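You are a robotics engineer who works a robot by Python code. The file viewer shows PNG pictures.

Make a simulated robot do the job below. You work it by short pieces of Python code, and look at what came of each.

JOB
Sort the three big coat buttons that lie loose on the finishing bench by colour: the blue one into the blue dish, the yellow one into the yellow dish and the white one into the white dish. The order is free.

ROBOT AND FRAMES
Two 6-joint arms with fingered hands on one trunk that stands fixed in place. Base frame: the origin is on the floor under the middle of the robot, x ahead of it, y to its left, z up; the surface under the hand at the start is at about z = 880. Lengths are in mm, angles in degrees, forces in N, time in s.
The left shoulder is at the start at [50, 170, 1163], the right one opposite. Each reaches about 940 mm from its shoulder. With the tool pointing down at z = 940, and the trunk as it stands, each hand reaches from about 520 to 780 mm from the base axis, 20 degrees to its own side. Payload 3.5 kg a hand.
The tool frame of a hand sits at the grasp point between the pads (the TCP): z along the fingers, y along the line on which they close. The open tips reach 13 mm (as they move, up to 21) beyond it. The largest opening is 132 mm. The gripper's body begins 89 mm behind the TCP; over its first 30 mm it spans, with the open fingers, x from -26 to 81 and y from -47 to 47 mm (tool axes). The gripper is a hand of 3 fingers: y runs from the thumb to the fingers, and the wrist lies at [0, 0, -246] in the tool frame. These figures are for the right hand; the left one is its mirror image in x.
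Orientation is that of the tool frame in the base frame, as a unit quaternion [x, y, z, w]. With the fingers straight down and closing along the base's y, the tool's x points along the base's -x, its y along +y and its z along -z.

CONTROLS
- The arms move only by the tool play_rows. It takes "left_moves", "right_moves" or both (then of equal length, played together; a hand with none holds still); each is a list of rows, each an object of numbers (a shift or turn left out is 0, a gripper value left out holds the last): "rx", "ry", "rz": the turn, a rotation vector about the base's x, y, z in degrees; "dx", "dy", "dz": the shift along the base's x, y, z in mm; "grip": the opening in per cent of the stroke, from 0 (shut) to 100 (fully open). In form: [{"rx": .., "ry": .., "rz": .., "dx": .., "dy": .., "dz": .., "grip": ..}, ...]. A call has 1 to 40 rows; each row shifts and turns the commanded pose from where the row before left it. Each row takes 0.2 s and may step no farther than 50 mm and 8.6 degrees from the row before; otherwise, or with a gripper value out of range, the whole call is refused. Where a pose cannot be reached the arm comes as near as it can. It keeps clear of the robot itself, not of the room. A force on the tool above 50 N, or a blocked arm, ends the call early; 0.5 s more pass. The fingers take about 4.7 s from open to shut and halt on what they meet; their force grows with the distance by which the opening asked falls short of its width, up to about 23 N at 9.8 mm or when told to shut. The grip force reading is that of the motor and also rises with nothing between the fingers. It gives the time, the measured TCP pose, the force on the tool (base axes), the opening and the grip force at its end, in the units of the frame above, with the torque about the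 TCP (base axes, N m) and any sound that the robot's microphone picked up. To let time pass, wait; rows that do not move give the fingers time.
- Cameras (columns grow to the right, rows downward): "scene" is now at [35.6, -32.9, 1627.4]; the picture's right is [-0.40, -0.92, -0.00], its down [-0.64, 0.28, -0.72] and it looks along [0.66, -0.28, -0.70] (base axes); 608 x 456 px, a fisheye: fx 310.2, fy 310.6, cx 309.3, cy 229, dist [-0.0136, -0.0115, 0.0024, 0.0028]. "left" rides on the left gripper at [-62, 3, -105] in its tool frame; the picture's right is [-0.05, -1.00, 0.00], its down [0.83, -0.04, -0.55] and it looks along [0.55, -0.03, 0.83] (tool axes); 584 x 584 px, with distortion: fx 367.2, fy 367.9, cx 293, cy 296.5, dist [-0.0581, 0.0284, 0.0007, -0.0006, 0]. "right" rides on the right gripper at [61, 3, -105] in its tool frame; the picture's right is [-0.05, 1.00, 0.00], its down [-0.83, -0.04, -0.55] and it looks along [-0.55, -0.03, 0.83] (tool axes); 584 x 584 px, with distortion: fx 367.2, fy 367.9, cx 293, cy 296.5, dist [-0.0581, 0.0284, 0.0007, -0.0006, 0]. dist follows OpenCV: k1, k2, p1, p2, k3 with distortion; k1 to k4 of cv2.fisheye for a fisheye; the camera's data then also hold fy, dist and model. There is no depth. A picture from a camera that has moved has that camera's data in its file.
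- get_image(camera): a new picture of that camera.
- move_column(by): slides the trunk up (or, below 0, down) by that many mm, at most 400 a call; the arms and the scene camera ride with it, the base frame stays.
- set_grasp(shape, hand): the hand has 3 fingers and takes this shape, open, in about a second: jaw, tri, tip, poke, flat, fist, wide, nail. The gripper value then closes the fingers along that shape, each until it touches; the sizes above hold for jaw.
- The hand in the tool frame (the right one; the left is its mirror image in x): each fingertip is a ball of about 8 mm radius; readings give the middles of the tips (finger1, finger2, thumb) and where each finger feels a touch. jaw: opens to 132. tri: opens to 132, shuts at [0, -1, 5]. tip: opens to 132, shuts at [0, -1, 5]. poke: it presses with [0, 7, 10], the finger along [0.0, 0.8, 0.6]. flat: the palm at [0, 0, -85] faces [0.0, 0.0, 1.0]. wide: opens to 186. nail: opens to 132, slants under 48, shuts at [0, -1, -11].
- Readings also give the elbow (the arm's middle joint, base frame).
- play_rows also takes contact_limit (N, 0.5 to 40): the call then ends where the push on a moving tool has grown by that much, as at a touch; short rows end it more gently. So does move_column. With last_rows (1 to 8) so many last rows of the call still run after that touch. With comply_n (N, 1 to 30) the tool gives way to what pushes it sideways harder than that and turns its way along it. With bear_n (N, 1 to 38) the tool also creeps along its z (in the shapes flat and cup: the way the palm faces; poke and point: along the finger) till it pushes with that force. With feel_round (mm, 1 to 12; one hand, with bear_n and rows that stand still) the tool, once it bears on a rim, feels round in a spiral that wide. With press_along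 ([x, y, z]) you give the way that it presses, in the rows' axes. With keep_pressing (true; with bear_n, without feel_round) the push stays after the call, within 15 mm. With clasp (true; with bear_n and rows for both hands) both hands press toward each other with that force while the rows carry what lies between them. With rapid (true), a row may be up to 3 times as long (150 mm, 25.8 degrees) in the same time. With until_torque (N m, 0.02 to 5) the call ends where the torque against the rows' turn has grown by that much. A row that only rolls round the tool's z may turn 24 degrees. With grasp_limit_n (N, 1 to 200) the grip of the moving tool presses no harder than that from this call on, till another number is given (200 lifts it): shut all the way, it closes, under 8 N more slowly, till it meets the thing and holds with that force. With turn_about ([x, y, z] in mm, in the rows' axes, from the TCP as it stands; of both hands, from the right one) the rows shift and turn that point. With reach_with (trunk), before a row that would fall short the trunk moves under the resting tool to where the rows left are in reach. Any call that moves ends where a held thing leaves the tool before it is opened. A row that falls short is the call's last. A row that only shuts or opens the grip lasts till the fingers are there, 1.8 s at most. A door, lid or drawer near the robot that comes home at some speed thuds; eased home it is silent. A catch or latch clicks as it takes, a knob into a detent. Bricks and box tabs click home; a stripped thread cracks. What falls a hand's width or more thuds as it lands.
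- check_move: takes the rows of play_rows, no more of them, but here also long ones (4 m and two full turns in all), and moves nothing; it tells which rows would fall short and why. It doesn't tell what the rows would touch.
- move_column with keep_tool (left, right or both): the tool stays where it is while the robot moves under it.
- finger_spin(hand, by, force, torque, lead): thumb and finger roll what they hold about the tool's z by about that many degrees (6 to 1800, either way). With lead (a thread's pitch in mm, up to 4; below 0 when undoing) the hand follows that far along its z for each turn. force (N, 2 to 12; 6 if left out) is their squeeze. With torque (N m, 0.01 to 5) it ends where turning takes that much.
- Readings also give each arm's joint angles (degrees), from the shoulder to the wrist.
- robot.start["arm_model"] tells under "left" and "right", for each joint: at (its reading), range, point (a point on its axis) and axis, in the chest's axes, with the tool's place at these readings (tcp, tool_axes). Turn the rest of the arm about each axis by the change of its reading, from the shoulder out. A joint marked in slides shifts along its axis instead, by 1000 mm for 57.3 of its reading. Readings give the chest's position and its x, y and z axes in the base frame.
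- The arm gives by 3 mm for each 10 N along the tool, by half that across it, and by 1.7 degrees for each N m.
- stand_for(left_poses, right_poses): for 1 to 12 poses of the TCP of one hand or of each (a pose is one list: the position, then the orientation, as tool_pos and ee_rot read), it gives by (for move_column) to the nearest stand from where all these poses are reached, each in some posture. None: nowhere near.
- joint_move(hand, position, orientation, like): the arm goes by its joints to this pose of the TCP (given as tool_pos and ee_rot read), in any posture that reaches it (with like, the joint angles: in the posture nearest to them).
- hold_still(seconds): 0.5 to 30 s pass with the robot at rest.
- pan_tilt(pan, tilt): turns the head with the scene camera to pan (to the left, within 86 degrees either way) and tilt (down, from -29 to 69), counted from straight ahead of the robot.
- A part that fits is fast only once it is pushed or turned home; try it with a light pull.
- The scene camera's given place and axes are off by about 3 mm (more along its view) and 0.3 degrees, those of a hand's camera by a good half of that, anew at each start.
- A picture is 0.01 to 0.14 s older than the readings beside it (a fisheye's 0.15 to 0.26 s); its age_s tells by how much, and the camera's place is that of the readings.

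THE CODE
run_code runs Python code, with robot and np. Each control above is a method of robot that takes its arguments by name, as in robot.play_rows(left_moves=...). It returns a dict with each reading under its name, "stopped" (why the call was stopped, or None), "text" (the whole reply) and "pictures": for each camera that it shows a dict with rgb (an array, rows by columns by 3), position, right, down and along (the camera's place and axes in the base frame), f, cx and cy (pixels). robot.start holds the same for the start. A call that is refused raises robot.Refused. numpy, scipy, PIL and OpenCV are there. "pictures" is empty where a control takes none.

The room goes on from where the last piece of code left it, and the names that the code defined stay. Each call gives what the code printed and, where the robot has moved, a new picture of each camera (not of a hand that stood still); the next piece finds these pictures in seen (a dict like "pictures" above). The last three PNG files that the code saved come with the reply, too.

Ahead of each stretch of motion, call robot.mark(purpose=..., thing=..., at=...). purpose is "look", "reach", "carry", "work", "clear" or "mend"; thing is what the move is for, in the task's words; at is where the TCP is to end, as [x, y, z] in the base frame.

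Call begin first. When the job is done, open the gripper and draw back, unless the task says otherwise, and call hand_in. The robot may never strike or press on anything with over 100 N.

Request:
begin()

```text
The code runs in /workdir/runs/start0.
time_s: 0.0
left_tool_pos: [668.7, 178.9, 1193.6]
left_ee_rot: [0.0, 1.0, 0.001, 0.0]
left_wrist_force: [-0.5, -0.2, 0.4]
left_ft_torque: [0.0, 0.01, 0.0]
left_width: 131.7
left_grip_force: 0.0
left_shape: jaw
left_fingertips: [[-12.3, 73.9, 4.7], [12.8, 73.6, 5.1], [0.4, -74.8, 4.2]]
left_joint angles: [0.7, 114.2, 0.0, 14.8, -0.1, -114.2, 89.3]
left_elbow: [579.0, 176.1, 1400.7]
right_tool_pos: [540.2, -354.4, 1162.0]
right_ee_rot: [0.0, 1.0, -0.001, 0.001]
right_wrist_force: [-0.1, 0.2, -0.7]
right_ft_torque: [0.01, -0.03, -0.02]
right_width: 131.8
right_grip_force: 0.0
right_shape: jaw
right_fingertips: [[11.9, 73.5, 5.7], [-11.9, 74.7, 4.4], [0.4, -75.0, 4.3]]
right_joint angles: [20.7, 115.2, 0.0, 9.0, 0.0, -115.2, -110.6]
right_elbow: [452.2, -322.6, 1365.7]
trunk travel left (down, up): [-648.0, 62.0]
chest position: [-0.7, -0.6, 1162.6]
chest axes: [[1.0, 0.0, -0.0002], [0.0, 1.0, 0.0002], [0.0002, -0.0002, 1.0]]
head pan, tilt: [-23.4, 44.3]
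at 0 s; pictures: scene, right, left
```

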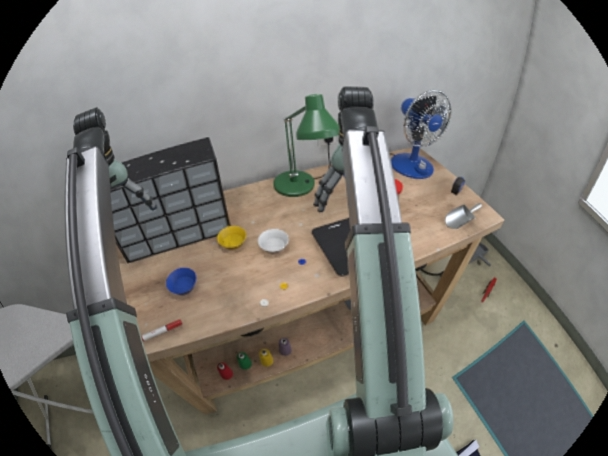

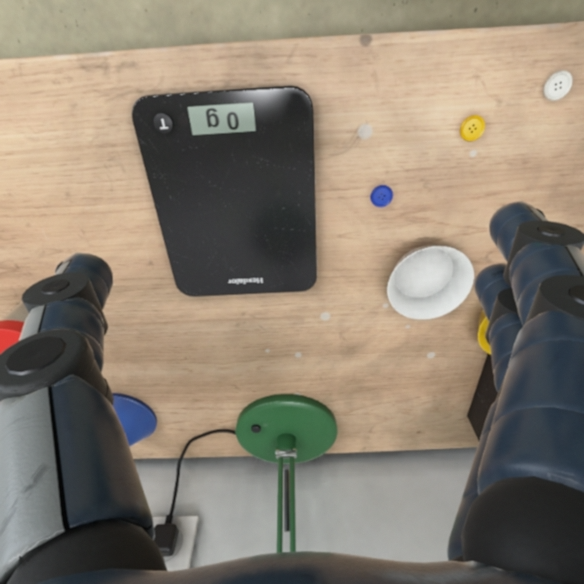

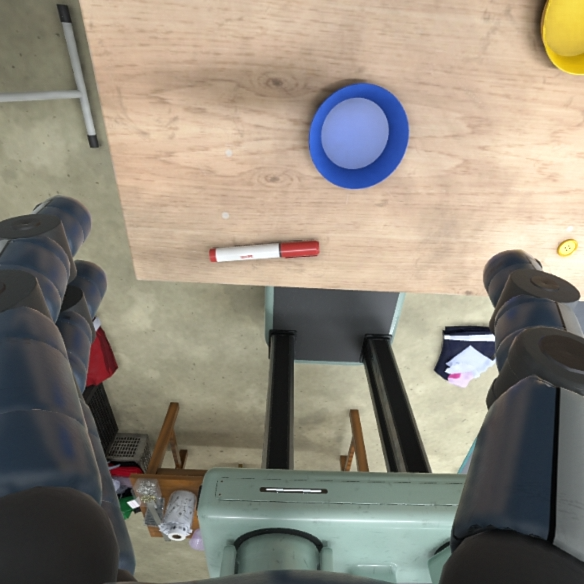

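```python
import cv2, json
from PIL import Image
S=robot.start
print(S.keys())
for k,p in S['pictures'].items():
    print(k,{a:(b if a!='rgb' else b.shape) for a,b in p.items()})
print(json.dumps(S['arm_model'],default=str))
for k,p in S['pictures'].items():
    Image.fromarray(p['rgb']).resize((p['rgb'].shape[1]*2,p['rgb'].shape[0]*2),Image.LANCZOS).save(f'{k}0.png')
```

```text
dict_keys(['stopped', 'text', 'time_s', 'left_tool_pos', 'left_ee_rot', 'left_wrist_force', 'left_ft_torque', 'left_width', 'left_grip_force', 'left_shape', 'left_fingertips', 'left_joint angles', 'left_elbow', 'right_tool_pos', 'right_ee_rot', 'right_wrist_force', 'right_ft_torque', 'right_width', 'right_grip_force', 'right_shape', 'right_fingertips', 'right_joint angles', 'right_elbow', 'trunk travel left (down, up)', 'chest position', 'chest axes', 'head pan, tilt', 'pictures', 'arm_model'])
scene {'position': array([  35.6,  -32.9, 1627.4]), 'right': array([-3.973e-01, -9.177e-01, -1.000e-04]), 'down': array([-0.6408,  0.2775, -0.7158]), 'along': array([ 0.6569, -0.2843, -0.6983]), 'f': 310.2, 'cx': 309.3, 'cy': 229.0, 'fy': 310.6, 'dist': array([-0.0136, -0.0115,  0.0024,  0.0028]), 'model': 'fisheye', 'age_s': 0.164, 'rgb': (456, 608, 3)}
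right {'position': array([ 477.1, -350.5, 1267.7]), 'right': array([ 5.320e-02,  9.985e-01, -2.000e-04]), 'down': array([ 0.8301, -0.0441,  0.556 ]), 'along': array([ 0.5552, -0.0297, -0.8312]), 'f': 367.2, 'cx': 293.0, 'cy': 296.5, 'fy': 367.9, 'dist': array([-0.0581,  0.0284,  0.0007, -0.0006,  0.    ]), 'model': 'radial', 'age_s': 0.031, 'rgb': (584, 584, 3)}
left {'position': array([ 730. ,  180.4, 1297.2]), 'right': array([ 5.250e-02, -9.986e-01, -2.000e-04]), 'down': array([-0.8315, -0.0438,  0.5539]), 'along': array([-0.5531, -0.029 , -0.8326]), 'f': 367.2, 'cx': 293.0, 'cy': 296.5, 'fy': 367.9, 'dist': array([-0.0581,  0.0284,  0.0007, -0.0006,  0.    ]), 'model': 'radial', 'age_s': 0.043, 'rgb': (584, 584, 3)}
{"left": {"at": [0.73, 114.18, 0.01, 14.78, -0.06, -114.15, 89.26], "range": [[-107.0, 107.0], [38.0, 138.0], [0.0, 0.0], [0.0, 16.0], [-164.0, 164.0], [-115.0, 115.0], [-172.0, 172.0]], "point": [[49.7, 170.2, -129.3], [49.7, 170.2, 0.7], [323.3, 173.7, 123.6], [576.9, 177.0, 237.6], [576.9, 177.0, 237.6], [668.1, 178.1, 278.6], [668.2, 178.2, 213.6]], "axis": [[-0.0002, 0.0002, 1.0], [0.0127, -0.9999, 0.0002], [0.0, 0.0, 0.0], [0.9121, 0.0117, 0.4099], [-0.9121, -0.0117, -0.4099], [0.0132, -0.9999, -0.0008], [-0.0008, -0.0008, 1.0]], "slides": [false, false, false, true, false, false, false], "tcp": [668.3, 178.3, 32.3], "tool_axes": [[-1.0, -0.0003, -0.0008], [-0.0003, 1.0, 0.0008], [0.0008, 0.0008, -1.0]]}, "right": {"at": [20.65, 115.24, 0.0, 9.04, 0.0, -115.17, -110.65], "range": [[-107.0, 107.0], [38.0, 138.0], [0.0, 0.0], [0.0, 16.0], [-164.0, 164.0], [-115.0, 115.0], [-172.0, 172.0]], "point": [[49.7, -169.8, -129.3], [49.7, -169.8, 0.7], [303.6, -265.4, 128.7], [454.1, -322.2, 204.6], [454.1, -322.2, 204.6], [538.7, -354.0, 247.3], [538.8, -354.1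, 182.3]], "axis": [[0.0002, -0.0002, -1.0], [-0.3527, -0.9357, 0.0001], [0.0, 0.0, 0.0], [0.8463, -0.3189, 0.4267], [0.8463, -0.3189, 0.4267], [-0.3527, -0.9357, 0.0001], [0.0014, -0.0006, -1.0]], "slides": [false, false, false, true, false, false, false], "tcp": [539.1, -354.2, 0.9], "tool_axes": [[-1.0, 0.0, -0.0014], [0.0, 1.0, -0.0006], [0.0014, -0.0006, -1.0]]}}
at 0 s; pictures: scene0.png, right0.png, left0.png
```

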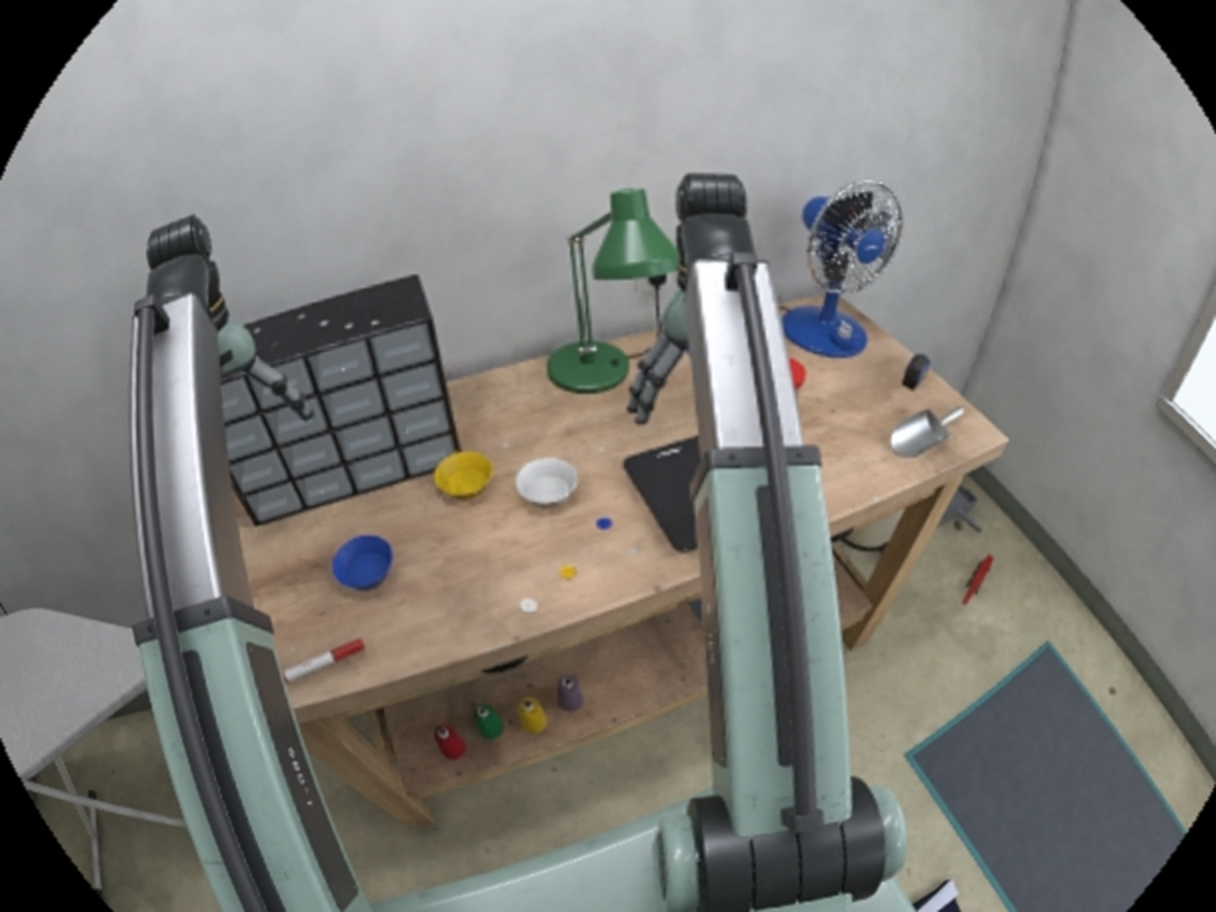

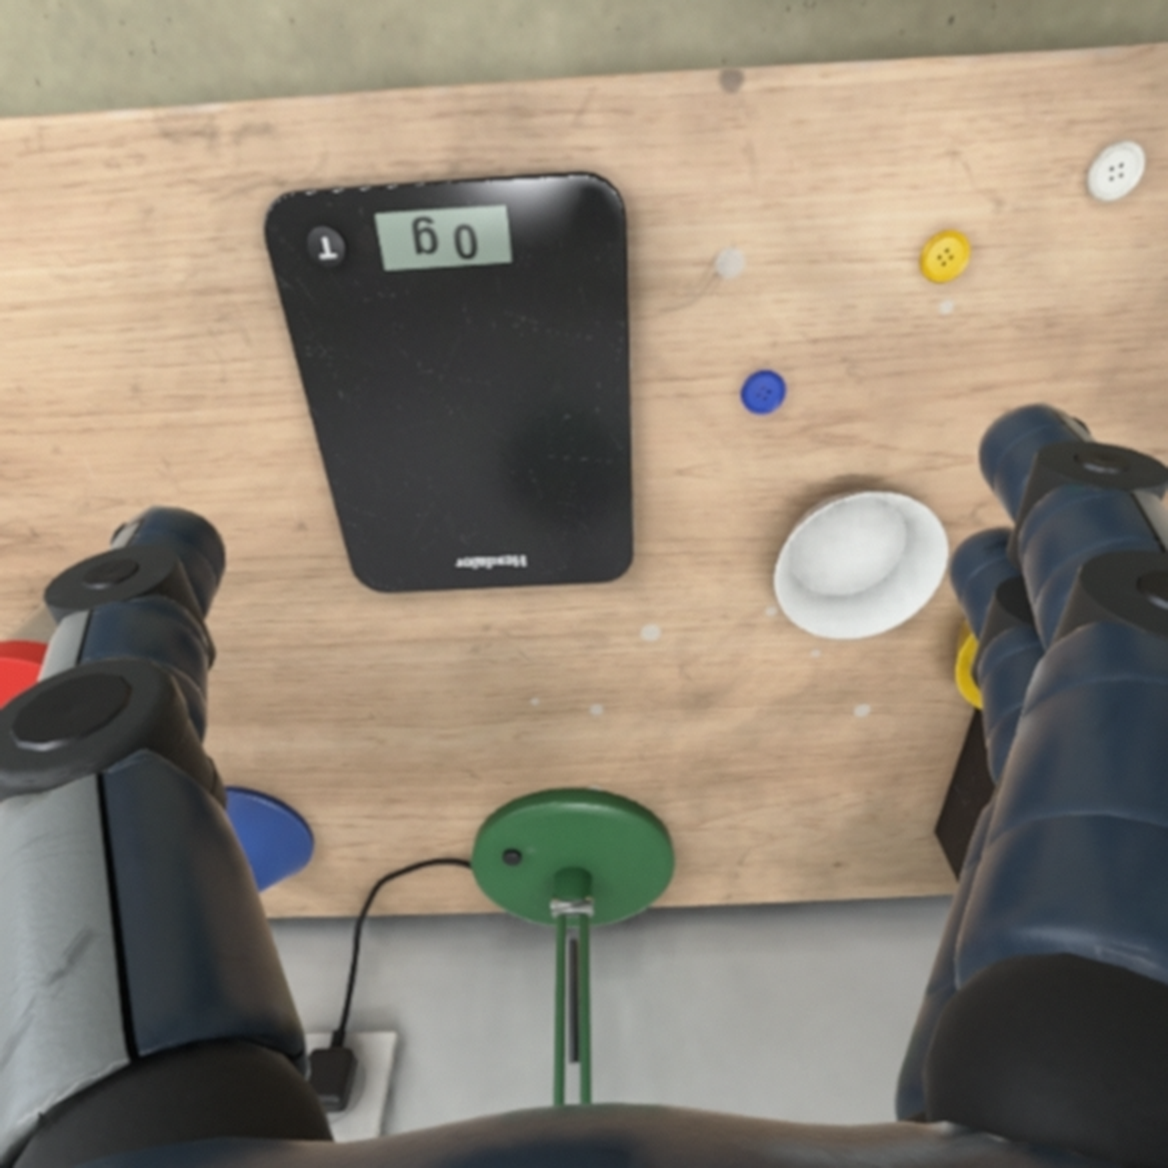

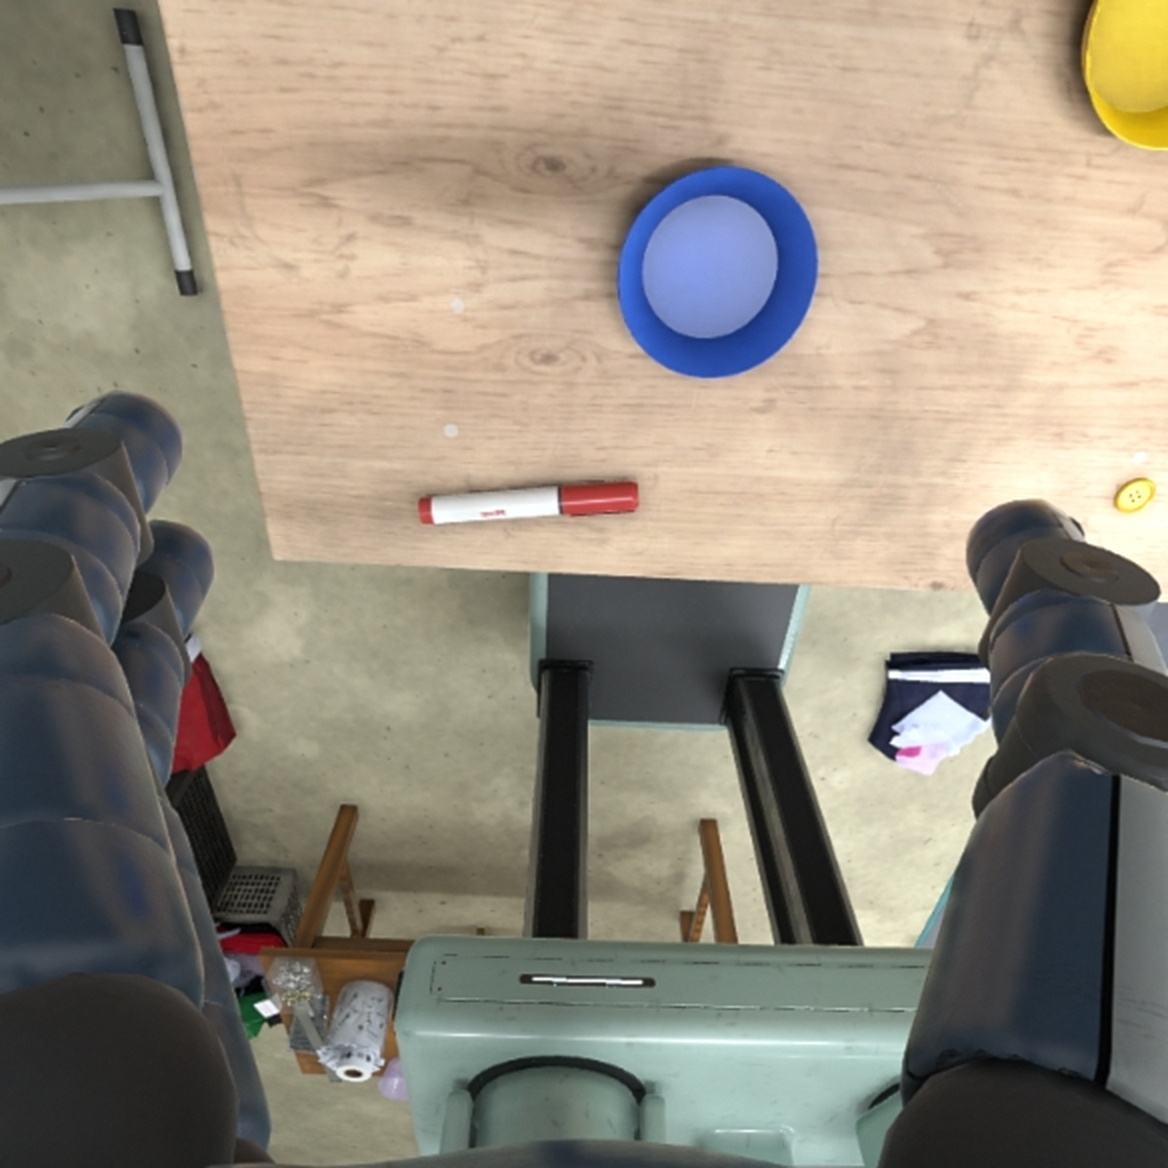

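```python
from scipy.spatial.transform import Rotation as R
def K_of(p): return np.array([[p['f'],0,p['cx']],[0,p['fy'],p['cy']],[0,0,1.]])
def rays(p,uv):
    uv=np.array(uv,float).reshape(-1,1,2)
    if p['model']=='fisheye': n=cv2.fisheye.undistortPoints(uv,K_of(p),np.array(p['dist'],float))
    else: n=cv2.undistortPointsIter(uv,K_of(p),np.array(p['dist'],float),None,None,(3,50,1e-9))
    n=n.reshape(-1,2)
    d=n[:,:1]*p['right']+n[:,1:]*p['down']+p['along']
    return d/np.linalg.norm(d,axis=1,keepdims=True)
def onz(p,uv,z):
    d=rays(p,uv); t=(z-p['position'][2])/d[:,2]
    return p['position']+d*t[:,None]
def proj(p,P):
    P=np.array(P,float).reshape(-1,3)-p['position']
    c=np.stack([P@p['right'],P@p['down'],P@p['along']],1).reshape(-1,1,3)
    if p['model']=='fisheye': uv,_=cv2.fisheye.projectPoints(c,np.zeros(3),np.zeros(3),K_of(p),np.array(p['dist'],float))
    else: uv,_=cv2.projectPoints(c,np.zeros(3),np.zeros(3),K_of(p),np.array(p['dist'],float))
    return uv.reshape(-1,2)
def tri(obs):
    A=np.zeros((3,3));b=np.zeros(3);L=[]
    for p,uv in obs:
        d=rays(p,uv)[0];M=np.eye(3)-np.outer(d,d);A+=M;b+=M@p['position'];L.append((M,p['position']))
    X=np.linalg.solve(A,b)
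    return X,[round(float(np.linalg.norm(M@(X-o))),1) for M,o in L]
P0=S['pictures'];sc,rc,lc=P0['scene'],P0['right'],P0['left']
h=lambda u,v:((u-.5)/2,(v-.5)/2)
np.set_printoptions(precision=1,suppress=True)
print('yellow',tri([(sc,h(568,572)),(rc,h(945,256)),(lc,h(1135,495))]),tri([(rc,h(945,256)),(lc,h(1135,495))]))
print('blue',tri([(sc,h(604,523)),(rc,h(763,392))]))
print('white',tri([(sc,h(528,605)),(rc,h(1116,171))]))
print('bdish',tri([(sc,h(363,560)),(lc,h(717,272))]))
print('wdish',tri([(sc,h(547,481)),(rc,h(862,565))]))
def ortho(p,z,x0,x1,y0,y1,s=2):
    xs=np.arange(x1,x0,-1/s);ys=np.arange(y1,y0,-1/s)
    X,Y=np.meshgrid(xs,ys,indexing='ij')
    uv=proj(p,np.stack([X.ravel(),Y.ravel(),np.full(X.size,z)],1)).astype(np.float32).reshape(X.shape+(2,))
    return cv2.remap(p['rgb'],uv[...,0],uv[...,1],cv2.INTER_CUBIC)
for k,p in P0.items():
    Image.fromarray(ortho(p,880,350,900,-400,300,1.5)).save(f'o_{k}.png')
```

```text
yellow (array([ 547.2, -176.3,  882.6]), [3.4, 2.7, 3.0]) (array([ 546.6, -178.7,  882.6]), [2.0, 2.0])
blue (array([ 613.4, -259.9,  878.9]), [3.0, 3.0])
white (array([ 513.4, -101.7,  881. ]), [3.0, 3.0])
bdish (array([665.8, 114.6, 908.2]), [2.7, 2.7])
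wdish (array([ 711. , -200.1,  904.5]), [2.5, 2.5])
at 0 s; pictures: o_scene.png, o_right.png, o_left.png
```

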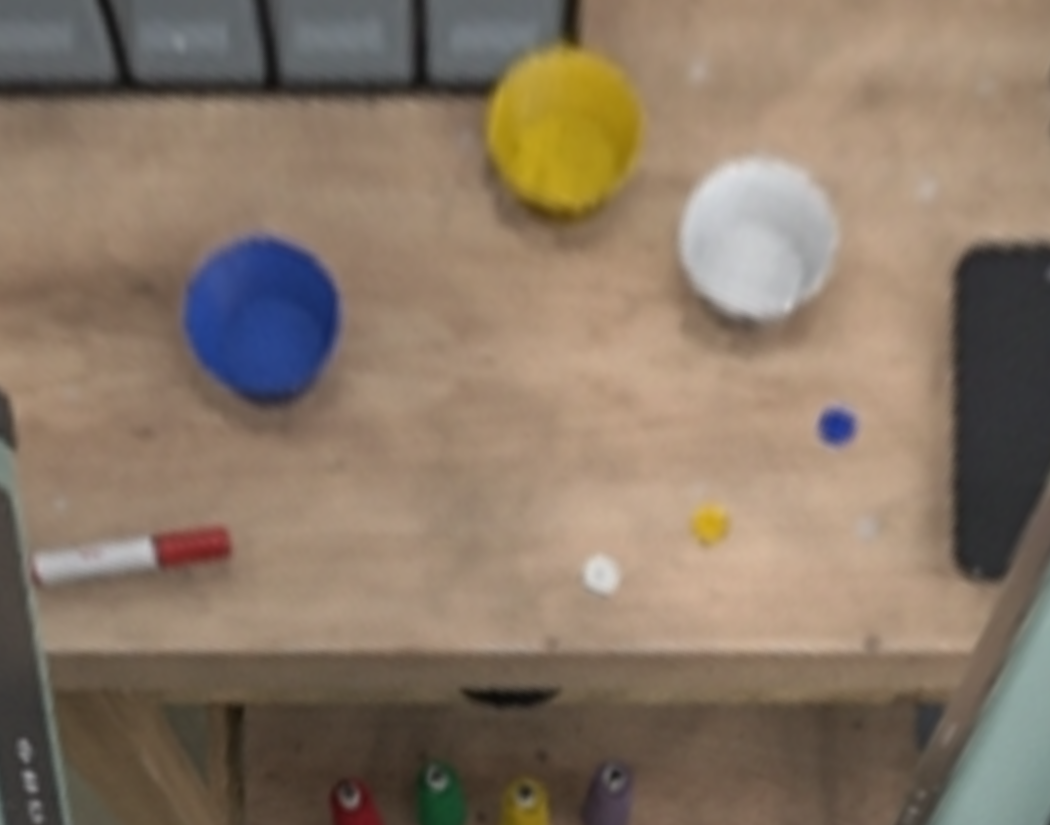

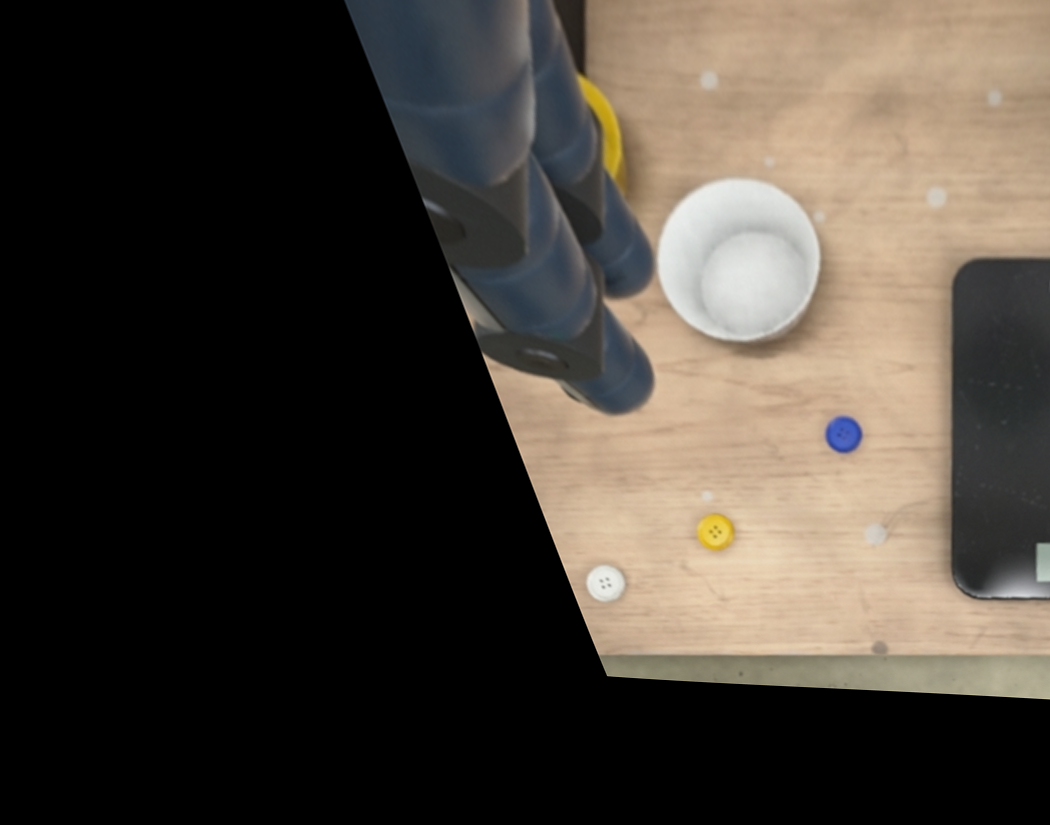

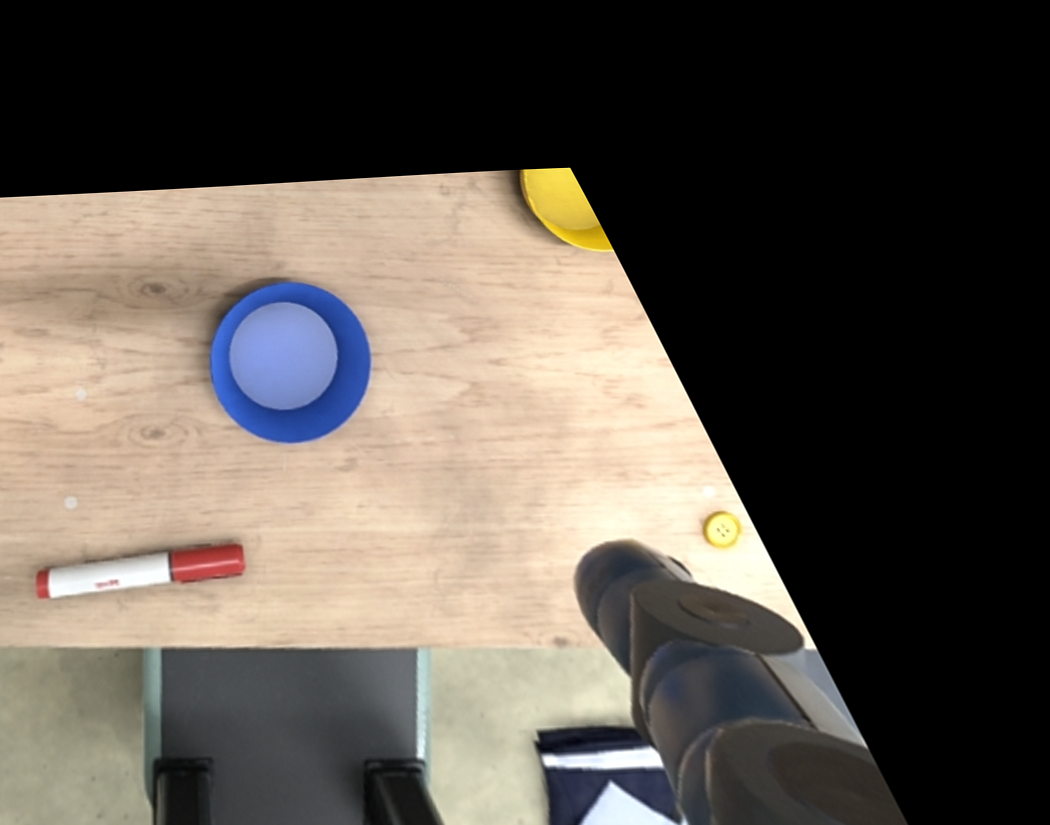

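```python
def onplane(p,uv,ax,val):
    d=rays(p,uv); t=(val-p['position'][ax])/d[:,ax]
    return p['position']+d*t[:,None]
print('cab bottom',onz(sc,[h(257,524),h(461,466)],880))
print('cab top',onplane(sc,[h(432,318),h(250,368)],0,836))
print('lamp base',tri([(sc,h(588,363)),(rc,h(573,858))]))
for y in(-350,-385,-420): print('lamp head',onplane(sc,[h(636,265),h(594,270),h(628,192),h(575,240)],1,y))
# rim circles
def fitc(P):
    A=np.c_[2*P[:,:2],np.ones(len(P))];s=np.linalg.lstsq(A,(P[:,:2]**2).sum(1),rcond=None)[0]
    return s[:2],np.sqrt(s[2]+s[0]**2+s[1]**2)
def o2w(u,v): return np.array([900-v/1.5,300-u/1.5,880.])
def scaleto(p,P,z): return p['position']+(P-p['position'])*(z-p['position'][2])/(P[2]-p['position'][2])
for z in (900,905,910,915):
    print(z,'blue L',scaleto(lc,o2w(291,362),z),'S',scaleto(sc,o2w(262,315),z),'white R',scaleto(rc,o2w(739,259),z),'S',scaleto(sc,o2w(758,237),z),'yel S',scaleto(sc,o2w(565,126),z))
print('blue floor',scaleto(lc,o2w(283.5,356),883),'white floor',scaleto(rc,o2w(755,285),883),'yel floor',scaleto(lc,o2w(578,177),883))
print(robot.stand_for(right_poses=[[610,-262,880,0,1,0,0],[546,-178,880,0,1,0,0],[512,-104,880,0,1,0,0],[663,111,890,0,1,0,0],[710,-203,890,0,1,0,0]])['text'])
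print(robot.stand_for(right_poses=[[780,-82,890,0,1,0,0]])['text'])
p=np.array(S['right_tool_pos'])
def d(a,b,**k): return dict(dx=float(b[0]-a[0]),dy=float(b[1]-a[1]),dz=float(b[2]-a[2]),**k)
W=[p,[610,-262,880],[610,-262,960],[663,111,960],[663,111,890]]
print(robot.check_move(right_moves=[d(a,b) for a,b in zip(W,W[1:])])['text'])
Image.fromarray(rc['rgb'][50:230,350:584]).resize((234*5,180*5),Image.BICUBIC).save('z.png')
```

```text
cab bottom [[840.6 312.6 880. ]
 [831.1 -76.8 880. ]]
cab top [[ 836.   -83.4 1175.8]
 [ 836.   198.9 1182.2]]
lamp base (array([1024.1, -391.6,  872. ]), [6.2, 6.2])
lamp head [[ 711.8 -350.  1256.6]
 [ 868.5 -350.  1176.3]
 [ 739.4 -350.  1352. ]
 [ 955.  -350.  1194.4]]
lamp head [[ 786.5 -385.  1215.6]
 [ 960.4 -385.  1126.5]
 [ 817.1 -385.  1321.6]
 [1056.4 -385.  1146.6]]
lamp head [[ 861.1 -420.  1174.7]
 [1052.3 -420.  1076.7]
 [ 894.7 -420.  1291.2]
 [1157.9 -420.  1098.8]]
900 blue L [662.1 109.6 900. ] S [672.5 121.1 900. ] white R [ 714.4 -200.8  900. ] S [ 723.1 -200.7  900. ] yel S [795.1 -75.5 900. ]
905 blue L [662.9 110.5 905. ] S [668.1 120.  905. ] white R [ 711.2 -202.8  905. ] S [ 718.4 -199.6  905. ] yel S [789.9 -75.2 905. ]
910 blue L [663.8 111.3 910. ] S [663.7 119.  910. ] white R [ 708.  -204.9  910. ] S [ 713.6 -198.4  910. ] yel S [784.7 -74.9 910. ]
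915 blue L [664.7 112.2 915. ] S [659.4 117.9 915. ] white R [ 704.7 -206.9  915. ] S [ 708.9 -197.3  915. ] yel S [779.5 -74.6 915. ]
blue floor [663.2 111.5 883. ] white floor [ 708.2 -204.5  883. ] yel floor [781.6 -83.4 883. ]
by: None
by: None
right hand would fall short: row 3, 4 (row 3: the arm would meet the other arm; short by 53.0 mm and 0.0 degrees; another posture of the arm reaches the last pose; with reach_with the robot looks for a place from which the rows are in reach)
right fingertips at the last pose, as now bent (base frame): [[650.0, 185.0, 886.0], [674.0, 185.0, 886.0], [662.0, 36.0, 887.0]]
at 0 s; pictures: scene, z.png
```

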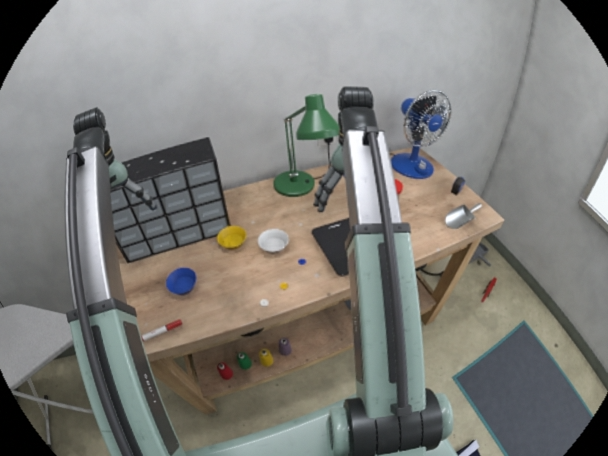

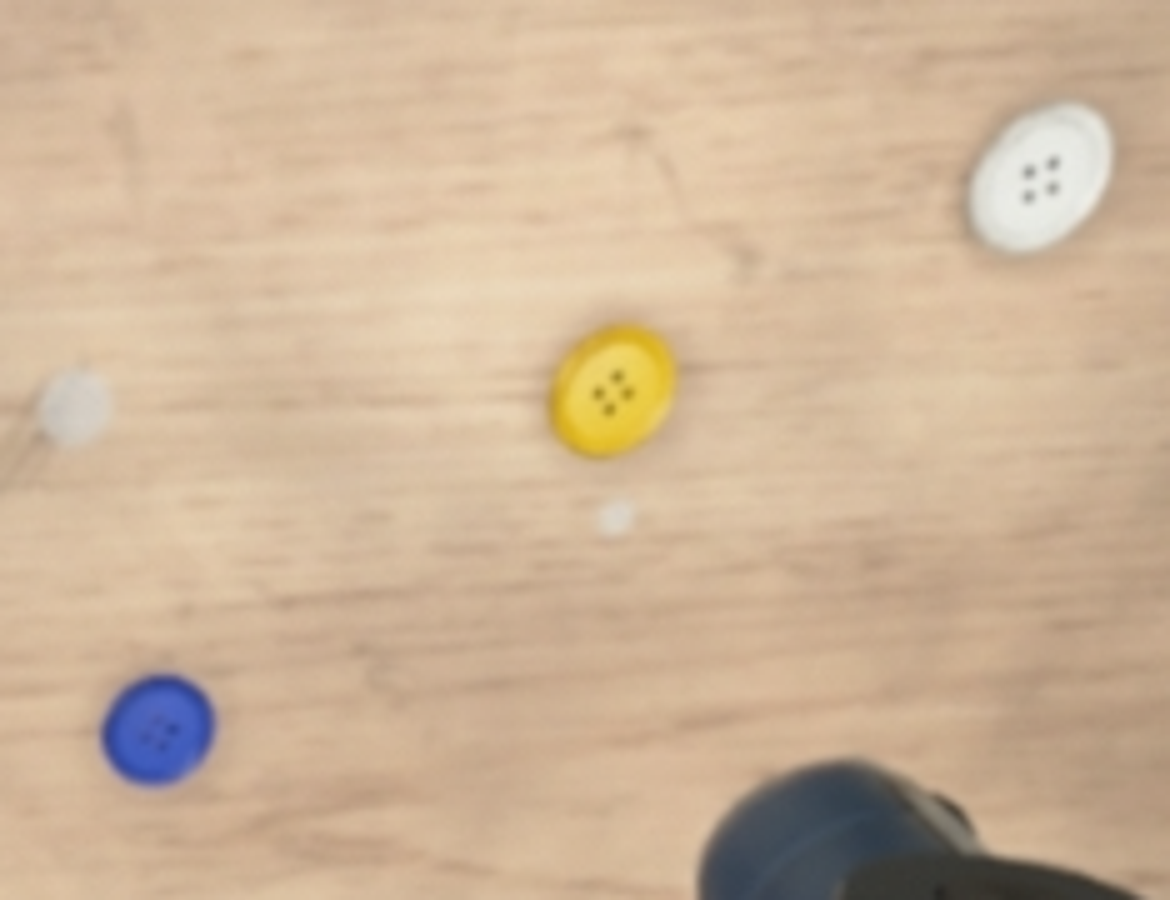

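```python
for tilt in (10,12,15):
    rows=[d(p,[546,-178,880]),d([546,-178,880],[546,-178,950]),d([546,-178,950],[778,-83,950],ry=-tilt),dict(dz=-60)]
    print(tilt,robot.check_move(right_moves=rows)['text'])
rows=[d(p,[512,-104,880]),dict(dz=70),d([512,-104,950],[708,-204,950]),dict(dz=-60)]
print(robot.check_move(right_moves=rows)['text'])
for tilt in (12,20):
    ax=np.array([0.417,-0.909])*tilt
    rows=[d(p,[610,-262,880]),dict(dz=70),d([610,-262,950],[663,111,950],rx=ax[0],ry=ax[1]),dict(dz=-60)]
    print(tilt,robot.check_move(right_moves=rows)['text'])
rows=[d(p,[610,-262,880]),dict(dz=70),d([610,-262,950],[663,111,970]),dict(dz=-80)]
print(robot.check_move(right_moves=rows,left_moves=[dict(dx=-20,dy=160),{'dx':0},{'dx':0},{'dx':0}])['text'])
```

```text
10 every row is in reach
right fingertips at the last pose, as now bent (base frame): [[766.0, -9.0, 884.0], [790.0, -9.0, 888.0], [778.0, -158.0, 887.0]]
12 every row is in reach
right fingertips at the last pose, as now bent (base frame): [[766.0, -9.0, 884.0], [790.0, -9.0, 889.0], [778.0, -158.0, 887.0]]
15 every row is in reach
right fingertips at the last pose, as now bent (base frame): [[767.0, -9.0, 883.0], [790.0, -9.0, 889.0], [778.0, -158.0, 887.0]]
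every row is in reach
right fingertips at the last pose, as now bent (base frame): [[695.0, -130.0, 886.0], [719.0, -130.0, 886.0], [707.0, -279.0, 887.0]]
12 every row is in reach
right fingertips at the last pose, as now bent (base frame): [[651.0, 185.0, 890.0], [674.0, 185.0, 895.0], [664.0, 37.0, 881.0]]
20 every row is in reach
right fingertips at the last pose, as now bent (base frame): [[651.0, 185.0, 893.0], [673.0, 185.0, 901.0], [665.0, 37.0, 877.0]]
every row is in reach
left fingertips at the last pose, as now bent (base frame): [[661.0, 412.0, 1190.0], [637.0, 412.0, 1189.0], [649.0, 263.0, 1190.0]]
right fingertips at the last pose, as now bent (base frame): [[650.0, 185.0, 886.0], [674.0, 185.0, 886.0], [662.0, 36.0, 887.0]]
at 0 s; pictures: scene
```

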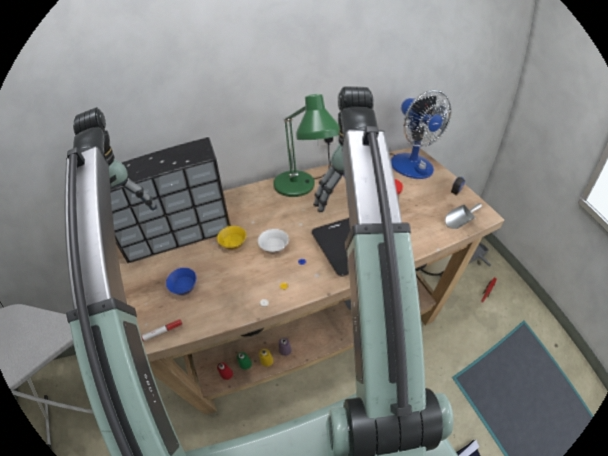

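```python
def show(r,hand='right'):
    print('t',r['time_s'],'stopped',r['stopped'])
    for k,v in r.items():
        if k.startswith(hand) or k in('sound','chest position'): print(' ',k,v)
def smooth(n):
    t=np.linspace(0,1,n+1); return t*t*(3-2*t)
def bez(C,s):
    from math import comb
    C=np.array(C,float);n=len(C)-1
    return sum(comb(n,i)*((1-s)**(n-i)*s**i)[:,None]*C[i] for i in range(n+1))
def rows_from(P,rot=None,grip=None):
    out=[]
    for i in range(1,len(P)):
        r=d(P[i-1],P[i])
        if rot is not None:
            w=rot[i]-rot[i-1]; r.update(rx=float(w[0]),ry=float(w[1]),rz=float(w[2]))
        if grip is not None: r['grip']=float(grip if np.isscalar(grip) else grip[i])
        out.append(r)
    return out
robot.mark(purpose='reach',thing='blue button',at=[610,-262,884])
r=robot.set_grasp(shape='nail',hand='right');print(r['text'])
p=np.array(r['right_tool_pos'])
T=np.array([610,-262,935.])
P=bez([p,[600,-275,1060],T],smooth(16))
r=robot.play_rows(right_moves=rows_from(P,grip=27));print(r['text'])
```

```text
time_s: 0.9
left_tool_pos: [669.0, 178.6, 1193.7]
left_ee_rot: [0.0, 1.0, 0.001, 0.0]
left_wrist_force: [0.1, 1.0, -0.4]
left_ft_torque: [0.01, 0.0, 0.01]
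left_width: 131.7
left_grip_force: 0.1
left_shape: jaw
left_fingertips: [[-12.3, 73.9, 4.7], [12.8, 73.6, 5.1], [0.4, -74.8, 4.2]]
left_joint angles: [0.7, 114.2, 0.0, 14.8, -0.1, -114.2, 89.3]
left_elbow: [577.1, 175.5, 1399.5]
right_tool_pos: [540.5, -354.6, 1162.1]
right_ee_rot: [0.0, 1.0, -0.001, 0.0]
right_wrist_force: [-0.8, 0.0, 0.3]
right_ft_torque: [0.0, -0.03, 0.03]
right_width: 131.8
right_grip_force: 0.0
right_shape: nail
right_fingertips: [[11.9, 73.5, 5.7], [-11.9, 74.7, 4.4], [0.4, -75.0, 4.3]]
right_joint angles: [20.7, 115.2, 0.0, 9.1, 0.0, -115.2, -110.7]
right_elbow: [453.7, -324.1, 1366.1]
trunk travel left (down, up): [-648.0, 62.0]
chest position: [-0.7, -0.6, 1162.6]
chest axes: [[1.0, 0.0, -0.0002], [0.0, 1.0, 0.0002], [0.0002, -0.0002, 1.0]]
head pan, tilt: [-23.4, 44.3]
time_s: 5.3
left_tool_pos: [669.1, 178.8, 1193.7]
left_ee_rot: [0.0, 1.0, 0.001, 0.0]
left_wrist_force: [0.3, 1.4, 0.5]
left_ft_torque: [0.02, 0.01, -0.02]
left_width: 131.7
left_grip_force: 0.0
left_shape: jaw
left_fingertips: [[-12.3, 73.9, 4.7], [12.8, 73.6, 5.1], [0.4, -74.8, 4.2]]
left_joint angles: [0.7, 114.2, 0.0, 14.8, -0.1, -114.2, 89.3]
left_elbow: [577.1, 175.5, 1399.5]
right_tool_pos: [610.6, -262.4, 937.1]
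right_ee_rot: [0.0, 1.0, -0.001, 0.0]
right_wrist_force: [-0.4, 0.3, 0.0]
right_ft_torque: [0.0, 0.01, 0.0]
right_width: 35.7
right_grip_force: 0.0
right_shape: nail
right_fingertips: [[11.9, 26.2, -11.0], [-12.2, 25.9, -11.1], [-0.1, -27.0, -11.6]]
right_joint angles: [9.3, 92.1, 0.0, 8.4, 0.0, -92.1, -99.3]
right_elbow: [510.4, -245.7, 1180.9]
right joints allow a turn about the tool's z of: [270.0, -70.0]
trunk travel left (down, up): [-648.0, 62.0]
chest position: [-0.6, -0.5, 1162.6]
chest axes: [[1.0, 0.0, -0.0003], [0.0, 1.0, 0.0001], [0.0003, -0.0001, 1.0]]
head pan, tilt: [-23.4, 44.3]
at 5 s; pictures: scene, right
```

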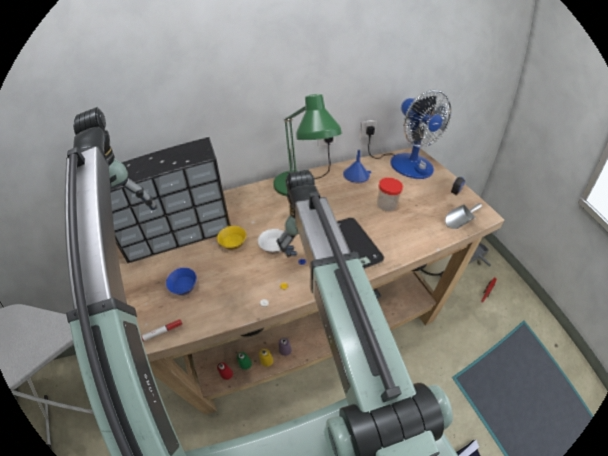

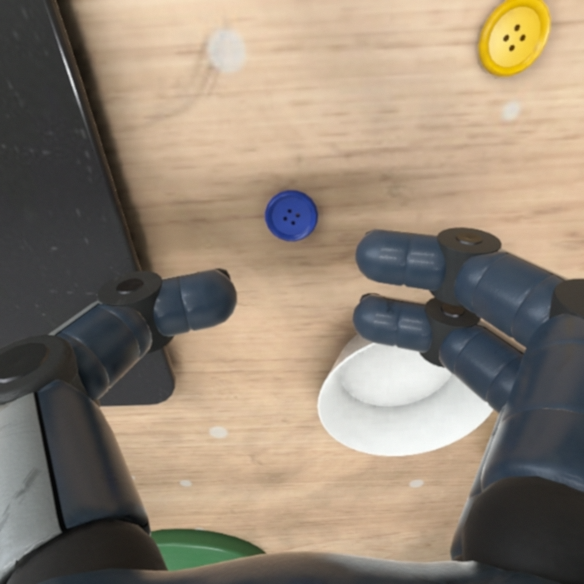

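```python
r1=seen['right']
def blob(p,uv0,col,z,rad=40):
    im=p['rgb'].astype(np.float32);Rr,G,B=im[...,0],im[...,1],im[...,2]
    s=Rr+G+B+1
    f={'blue':(B-Rr)/s,'yellow':(G-B)/s,'white':(B-Rr)/s}[col]
    f=cv2.GaussianBlur(f,(0,0),0.8)
    u,v=int(uv0[0]),int(uv0[1]);v0,u0=max(v-rad,0),max(u-rad,0)
    w=f[v0:v+rad,u0:u+rad]
    ins=np.median(f[v-5:v+6,u-5:u+6]);out=np.median(np.r_[w[0],w[-1],w[:,0],w[:,-1]])
    W=cv2.resize(w,None,fx=4,fy=4,interpolation=cv2.INTER_CUBIC)
    cs,_=cv2.findContours((W>(ins+out)/2).astype(np.uint8),cv2.RETR_EXTERNAL,cv2.CHAIN_APPROX_NONE)
    cs=[c for c in cs if cv2.pointPolygonTest(c,((u-u0)*4.,(v-v0)*4.),False)>=0]
    c=(cs[0].reshape(-1,2)+.5)/4-.5+[u0,v0]
    cen,rr=fitc(onz(p,c,z))
    return cen,2*rr,proj(p,[*cen,z])[0]
a=blob(r1,(291,215),'blue',882);b=blob(rc,h(763,392),'blue',882,20);print(a,b,tri([(r1,a[2]),(rc,b[2])]))
a=blob(r1,(514,37),'yellow',882,50);b=blob(rc,h(945,256),'yellow',882,22);print(a,b,tri([(r1,a[2]),(rc,b[2])]))
print(blob(rc,h(1116,171),'white',882,22))
print('spot',tri([(r1,(227,50)),(rc,h(730,263))]),tri([(r1,(512,110)),(rc,h(947,307))]),tri([(r1,(218,432)),(rc,h(651,633))]))
print('holes',tri([(r1,(291,216.5)),(rc,h(764.5,393.5))]),tri([(r1,(513.5,38)),(rc,h(945.5,257))]))
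im=r1['rgb'].copy()
Rt=R.from_quat(r['right_ee_rot'])
for t in r['right_fingertips']:
    uv=proj(r1,np.array(r['right_tool_pos'])+Rt.apply(t))[0];print(uv);cv2.circle(im,tuple(np.round(uv).astype(int).tolist()),2,(255,0,0),-1)
Image.fromarray(im[160:380,140:470]).resize((330*4,220*4),Image.BICUBIC).save('z.png')
```

```text
(array([ 611.6, -261.5]), np.float64(24.06528478865003), array([290.9, 216. ])) (array([ 609.9, -262.6]), np.float64(23.23686902537223), array([381.2, 195.8])) (array([ 611.8, -261.7,  879. ]), [0.9, 0.9])
(array([ 547.1, -176.7]), np.float64(24.79948330919575), array([512.8,  38.6])) (array([ 545.1, -177.8]), np.float64(24.678334488957223), array([471.9, 128. ])) (array([ 546.8, -173.5,  874. ]), [0.8, 0.8])
(array([ 511.2, -104.7]), np.float64(24.72825303848936), array([557.7,  85.4]))
spot (array([ 545.4, -282.4,  874.7]), [0.3, 0.3]) (array([ 571.2, -168.2,  876.3]), [0.8, 0.8]) (array([ 770.9, -323. ,  879. ]), [0.7, 0.7])
holes (array([ 611.3, -261.5,  881.8]), [0.5, 0.5]) (array([ 546.7, -173.8,  875.6]), [0.5, 0.5])
[375.2 254.7]
[369.  321.4]
[199.7 298.5]
at 5 s; pictures: z.png
```

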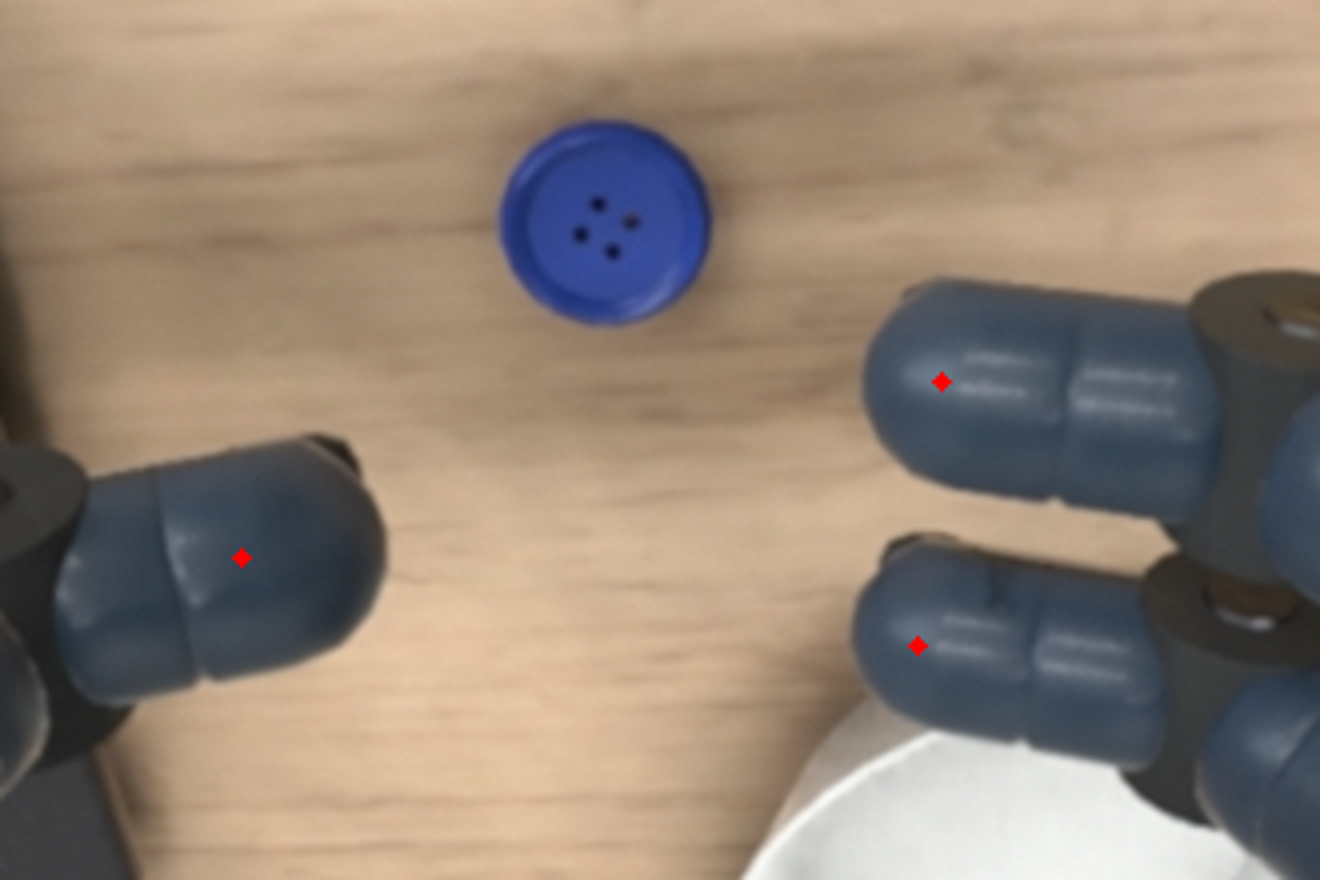

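```python
P=bez([T,T+[1,0,-53]],smooth(6))
r=robot.play_rows(right_moves=rows_from(P));show(r)
r=robot.play_rows(right_moves=[{'dz':0}]*5,bear_n=3);print(r['text'])
```

```text
t 7.0 stopped None
  right_tool_pos [610.2, -261.1, 884.3]
  right_ee_rot [0.0, 1.0, -0.001, 0.0]
  right_wrist_force [0.4, -0.3, -0.4]
  right_ft_torque [0.03, -0.01, 0.0]
  right_width 35.7
  right_grip_force 0.1
  right_shape nail
  right_fingertips [[11.9, 26.2, -11.0], [-12.2, 25.9, -11.1], [-0.1, -27.0, -11.6]]
  right_joint angles [9.4, 86.7, 0.0, 8.5, 0.0, -86.7, -99.4]
  right_elbow [512.2, -247.7, 1133.7]
  right joints allow a turn about the tool's z of [270.0, -70.0]
  chest position [-0.6, -0.5, 1162.6]
time_s: 8.6
left_tool_pos: [669.1, 178.8, 1193.7]
left_ee_rot: [0.0, 1.0, 0.001, 0.0]
left_wrist_force: [0.1, -0.1, -0.3]
left_mean force: [0.05, -0.12, 0.24]
left_ft_torque: [-0.01, 0.03, 0.01]
left_width: 131.7
left_grip_force: 0.1
left_shape: jaw
left_fingertips: [[-12.3, 73.9, 4.7], [12.8, 73.6, 5.1], [0.4, -74.8, 4.2]]
left_joint angles: [0.7, 114.2, 0.0, 14.8, -0.1, -114.2, 89.3]
left_elbow: [577.1, 175.5, 1399.5]
right_tool_pos: [610.1, -261.5, 878.3]
right_ee_rot: [0.0, 1.0, -0.001, 0.0]
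right_wrist_force: [0.0, 0.1, 0.6]
right_mean force: [0.18, -0.06, -0.06]
right_ft_torque: [0.03, -0.05, 0.0]
right_width: 35.7
right_grip_force: 0.0
right_shape: nail
right_fingertips: [[11.9, 26.2, -11.0], [-12.2, 25.9, -11.1], [-0.1, -27.0, -11.6]]
right_joint angles: [9.4, 86.2, 0.0, 8.5, 0.0, -86.2, -99.4]
right_elbow: [511.6, -245.6, 1132.3]
right joints allow a turn about the tool's z of: [270.0, -70.0]
trunk travel left (down, up): [-648.0, 62.0]
chest position: [-0.6, -0.5, 1162.6]
chest axes: [[1.0, 0.0, -0.0003], [0.0, 1.0, 0.0001], [0.0003, -0.0001, 1.0]]
head pan, tilt: [-23.4, 44.3]
at 9 s; pictures: scene, right
```

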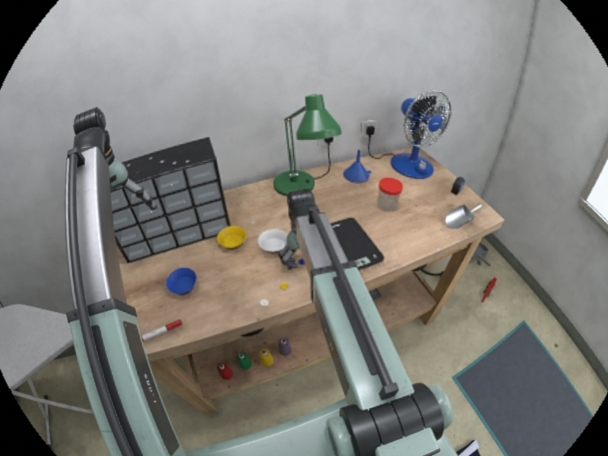

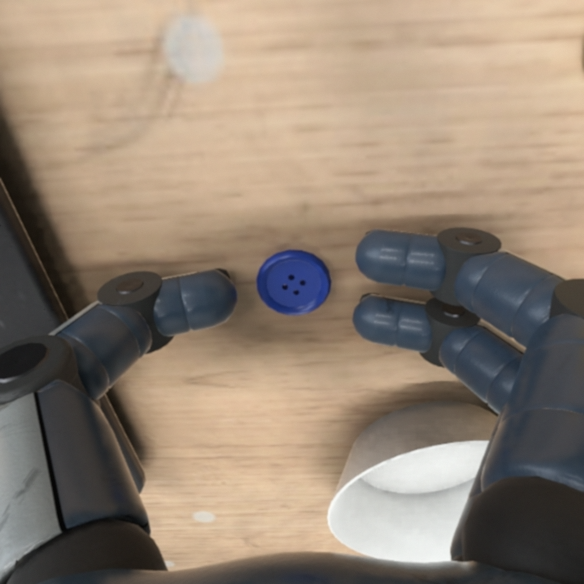

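```python
r2=seen['right']
a=blob(r1,(291,215),'blue',880);b=blob(r2,(293,282),'blue',880,50);print(a,b,tri([(r1,a[2]),(r2,b[2])]))
print('spot',tri([(r1,(227,50)),(r2,(193,49))]),tri([(r1,(218,432)),(r2,(204,517))]))
print(r2['position'],r2['age_s'])
```

```text
(array([ 612.4, -261.5]), np.float64(24.365350683729964), array([290.9, 216. ])) (array([ 611.7, -262.3]), np.float64(24.42651709540623), array([293.2, 283.8])) (array([ 613.4, -262. ,  877.3]), [0.4, 0.4])
spot (array([ 545.9, -280.5,  888.5]), [0.0, 0.0]) (array([ 776. , -324.2,  875.8]), [0.3, 0.3])
[ 548.3 -259.   982.4] 0.052
at 9 s; pictures: none, as the robot has not moved
```

```python
r=robot.play_rows(right_moves=[{'dx':2,'dz':-2}]+[{'dz':0}]*6,bear_n=3);show(r)
```

```text
t 10.1 stopped None
  right_tool_pos [611.8, -261.5, 876.4]
  right_ee_rot [0.0, 1.0, -0.001, 0.001]
  right_wrist_force [-0.7, -0.2, 4.0]
  right_mean force [-0.8, 0.05, 4.23]
  right_ft_torque [0.06, 0.01, 0.0]
  right_width 35.3
  right_grip_force 0.1
  right_shape nail
  right_fingertips [[11.9, 26.2, -11.0], [-12.2, 25.9, -11.1], [-0.1, -27.0, -11.6]]
  right_touch [[11.5, 21.0, -2.8], [-10.6, 20.1, -2.8], [-0.6, -27.3, -2.3]]
  right_joint angles [9.3, 86.1, 0.0, 8.6, 0.0, -86.0, -99.4]
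  right_elbow [511.3, -244.9, 1130.7]
  right joints allow a turn about the tool's z of [270.0, -70.0]
  chest position [-0.9, -0.4, 1162.6]
at 10 s; pictures: scene
```

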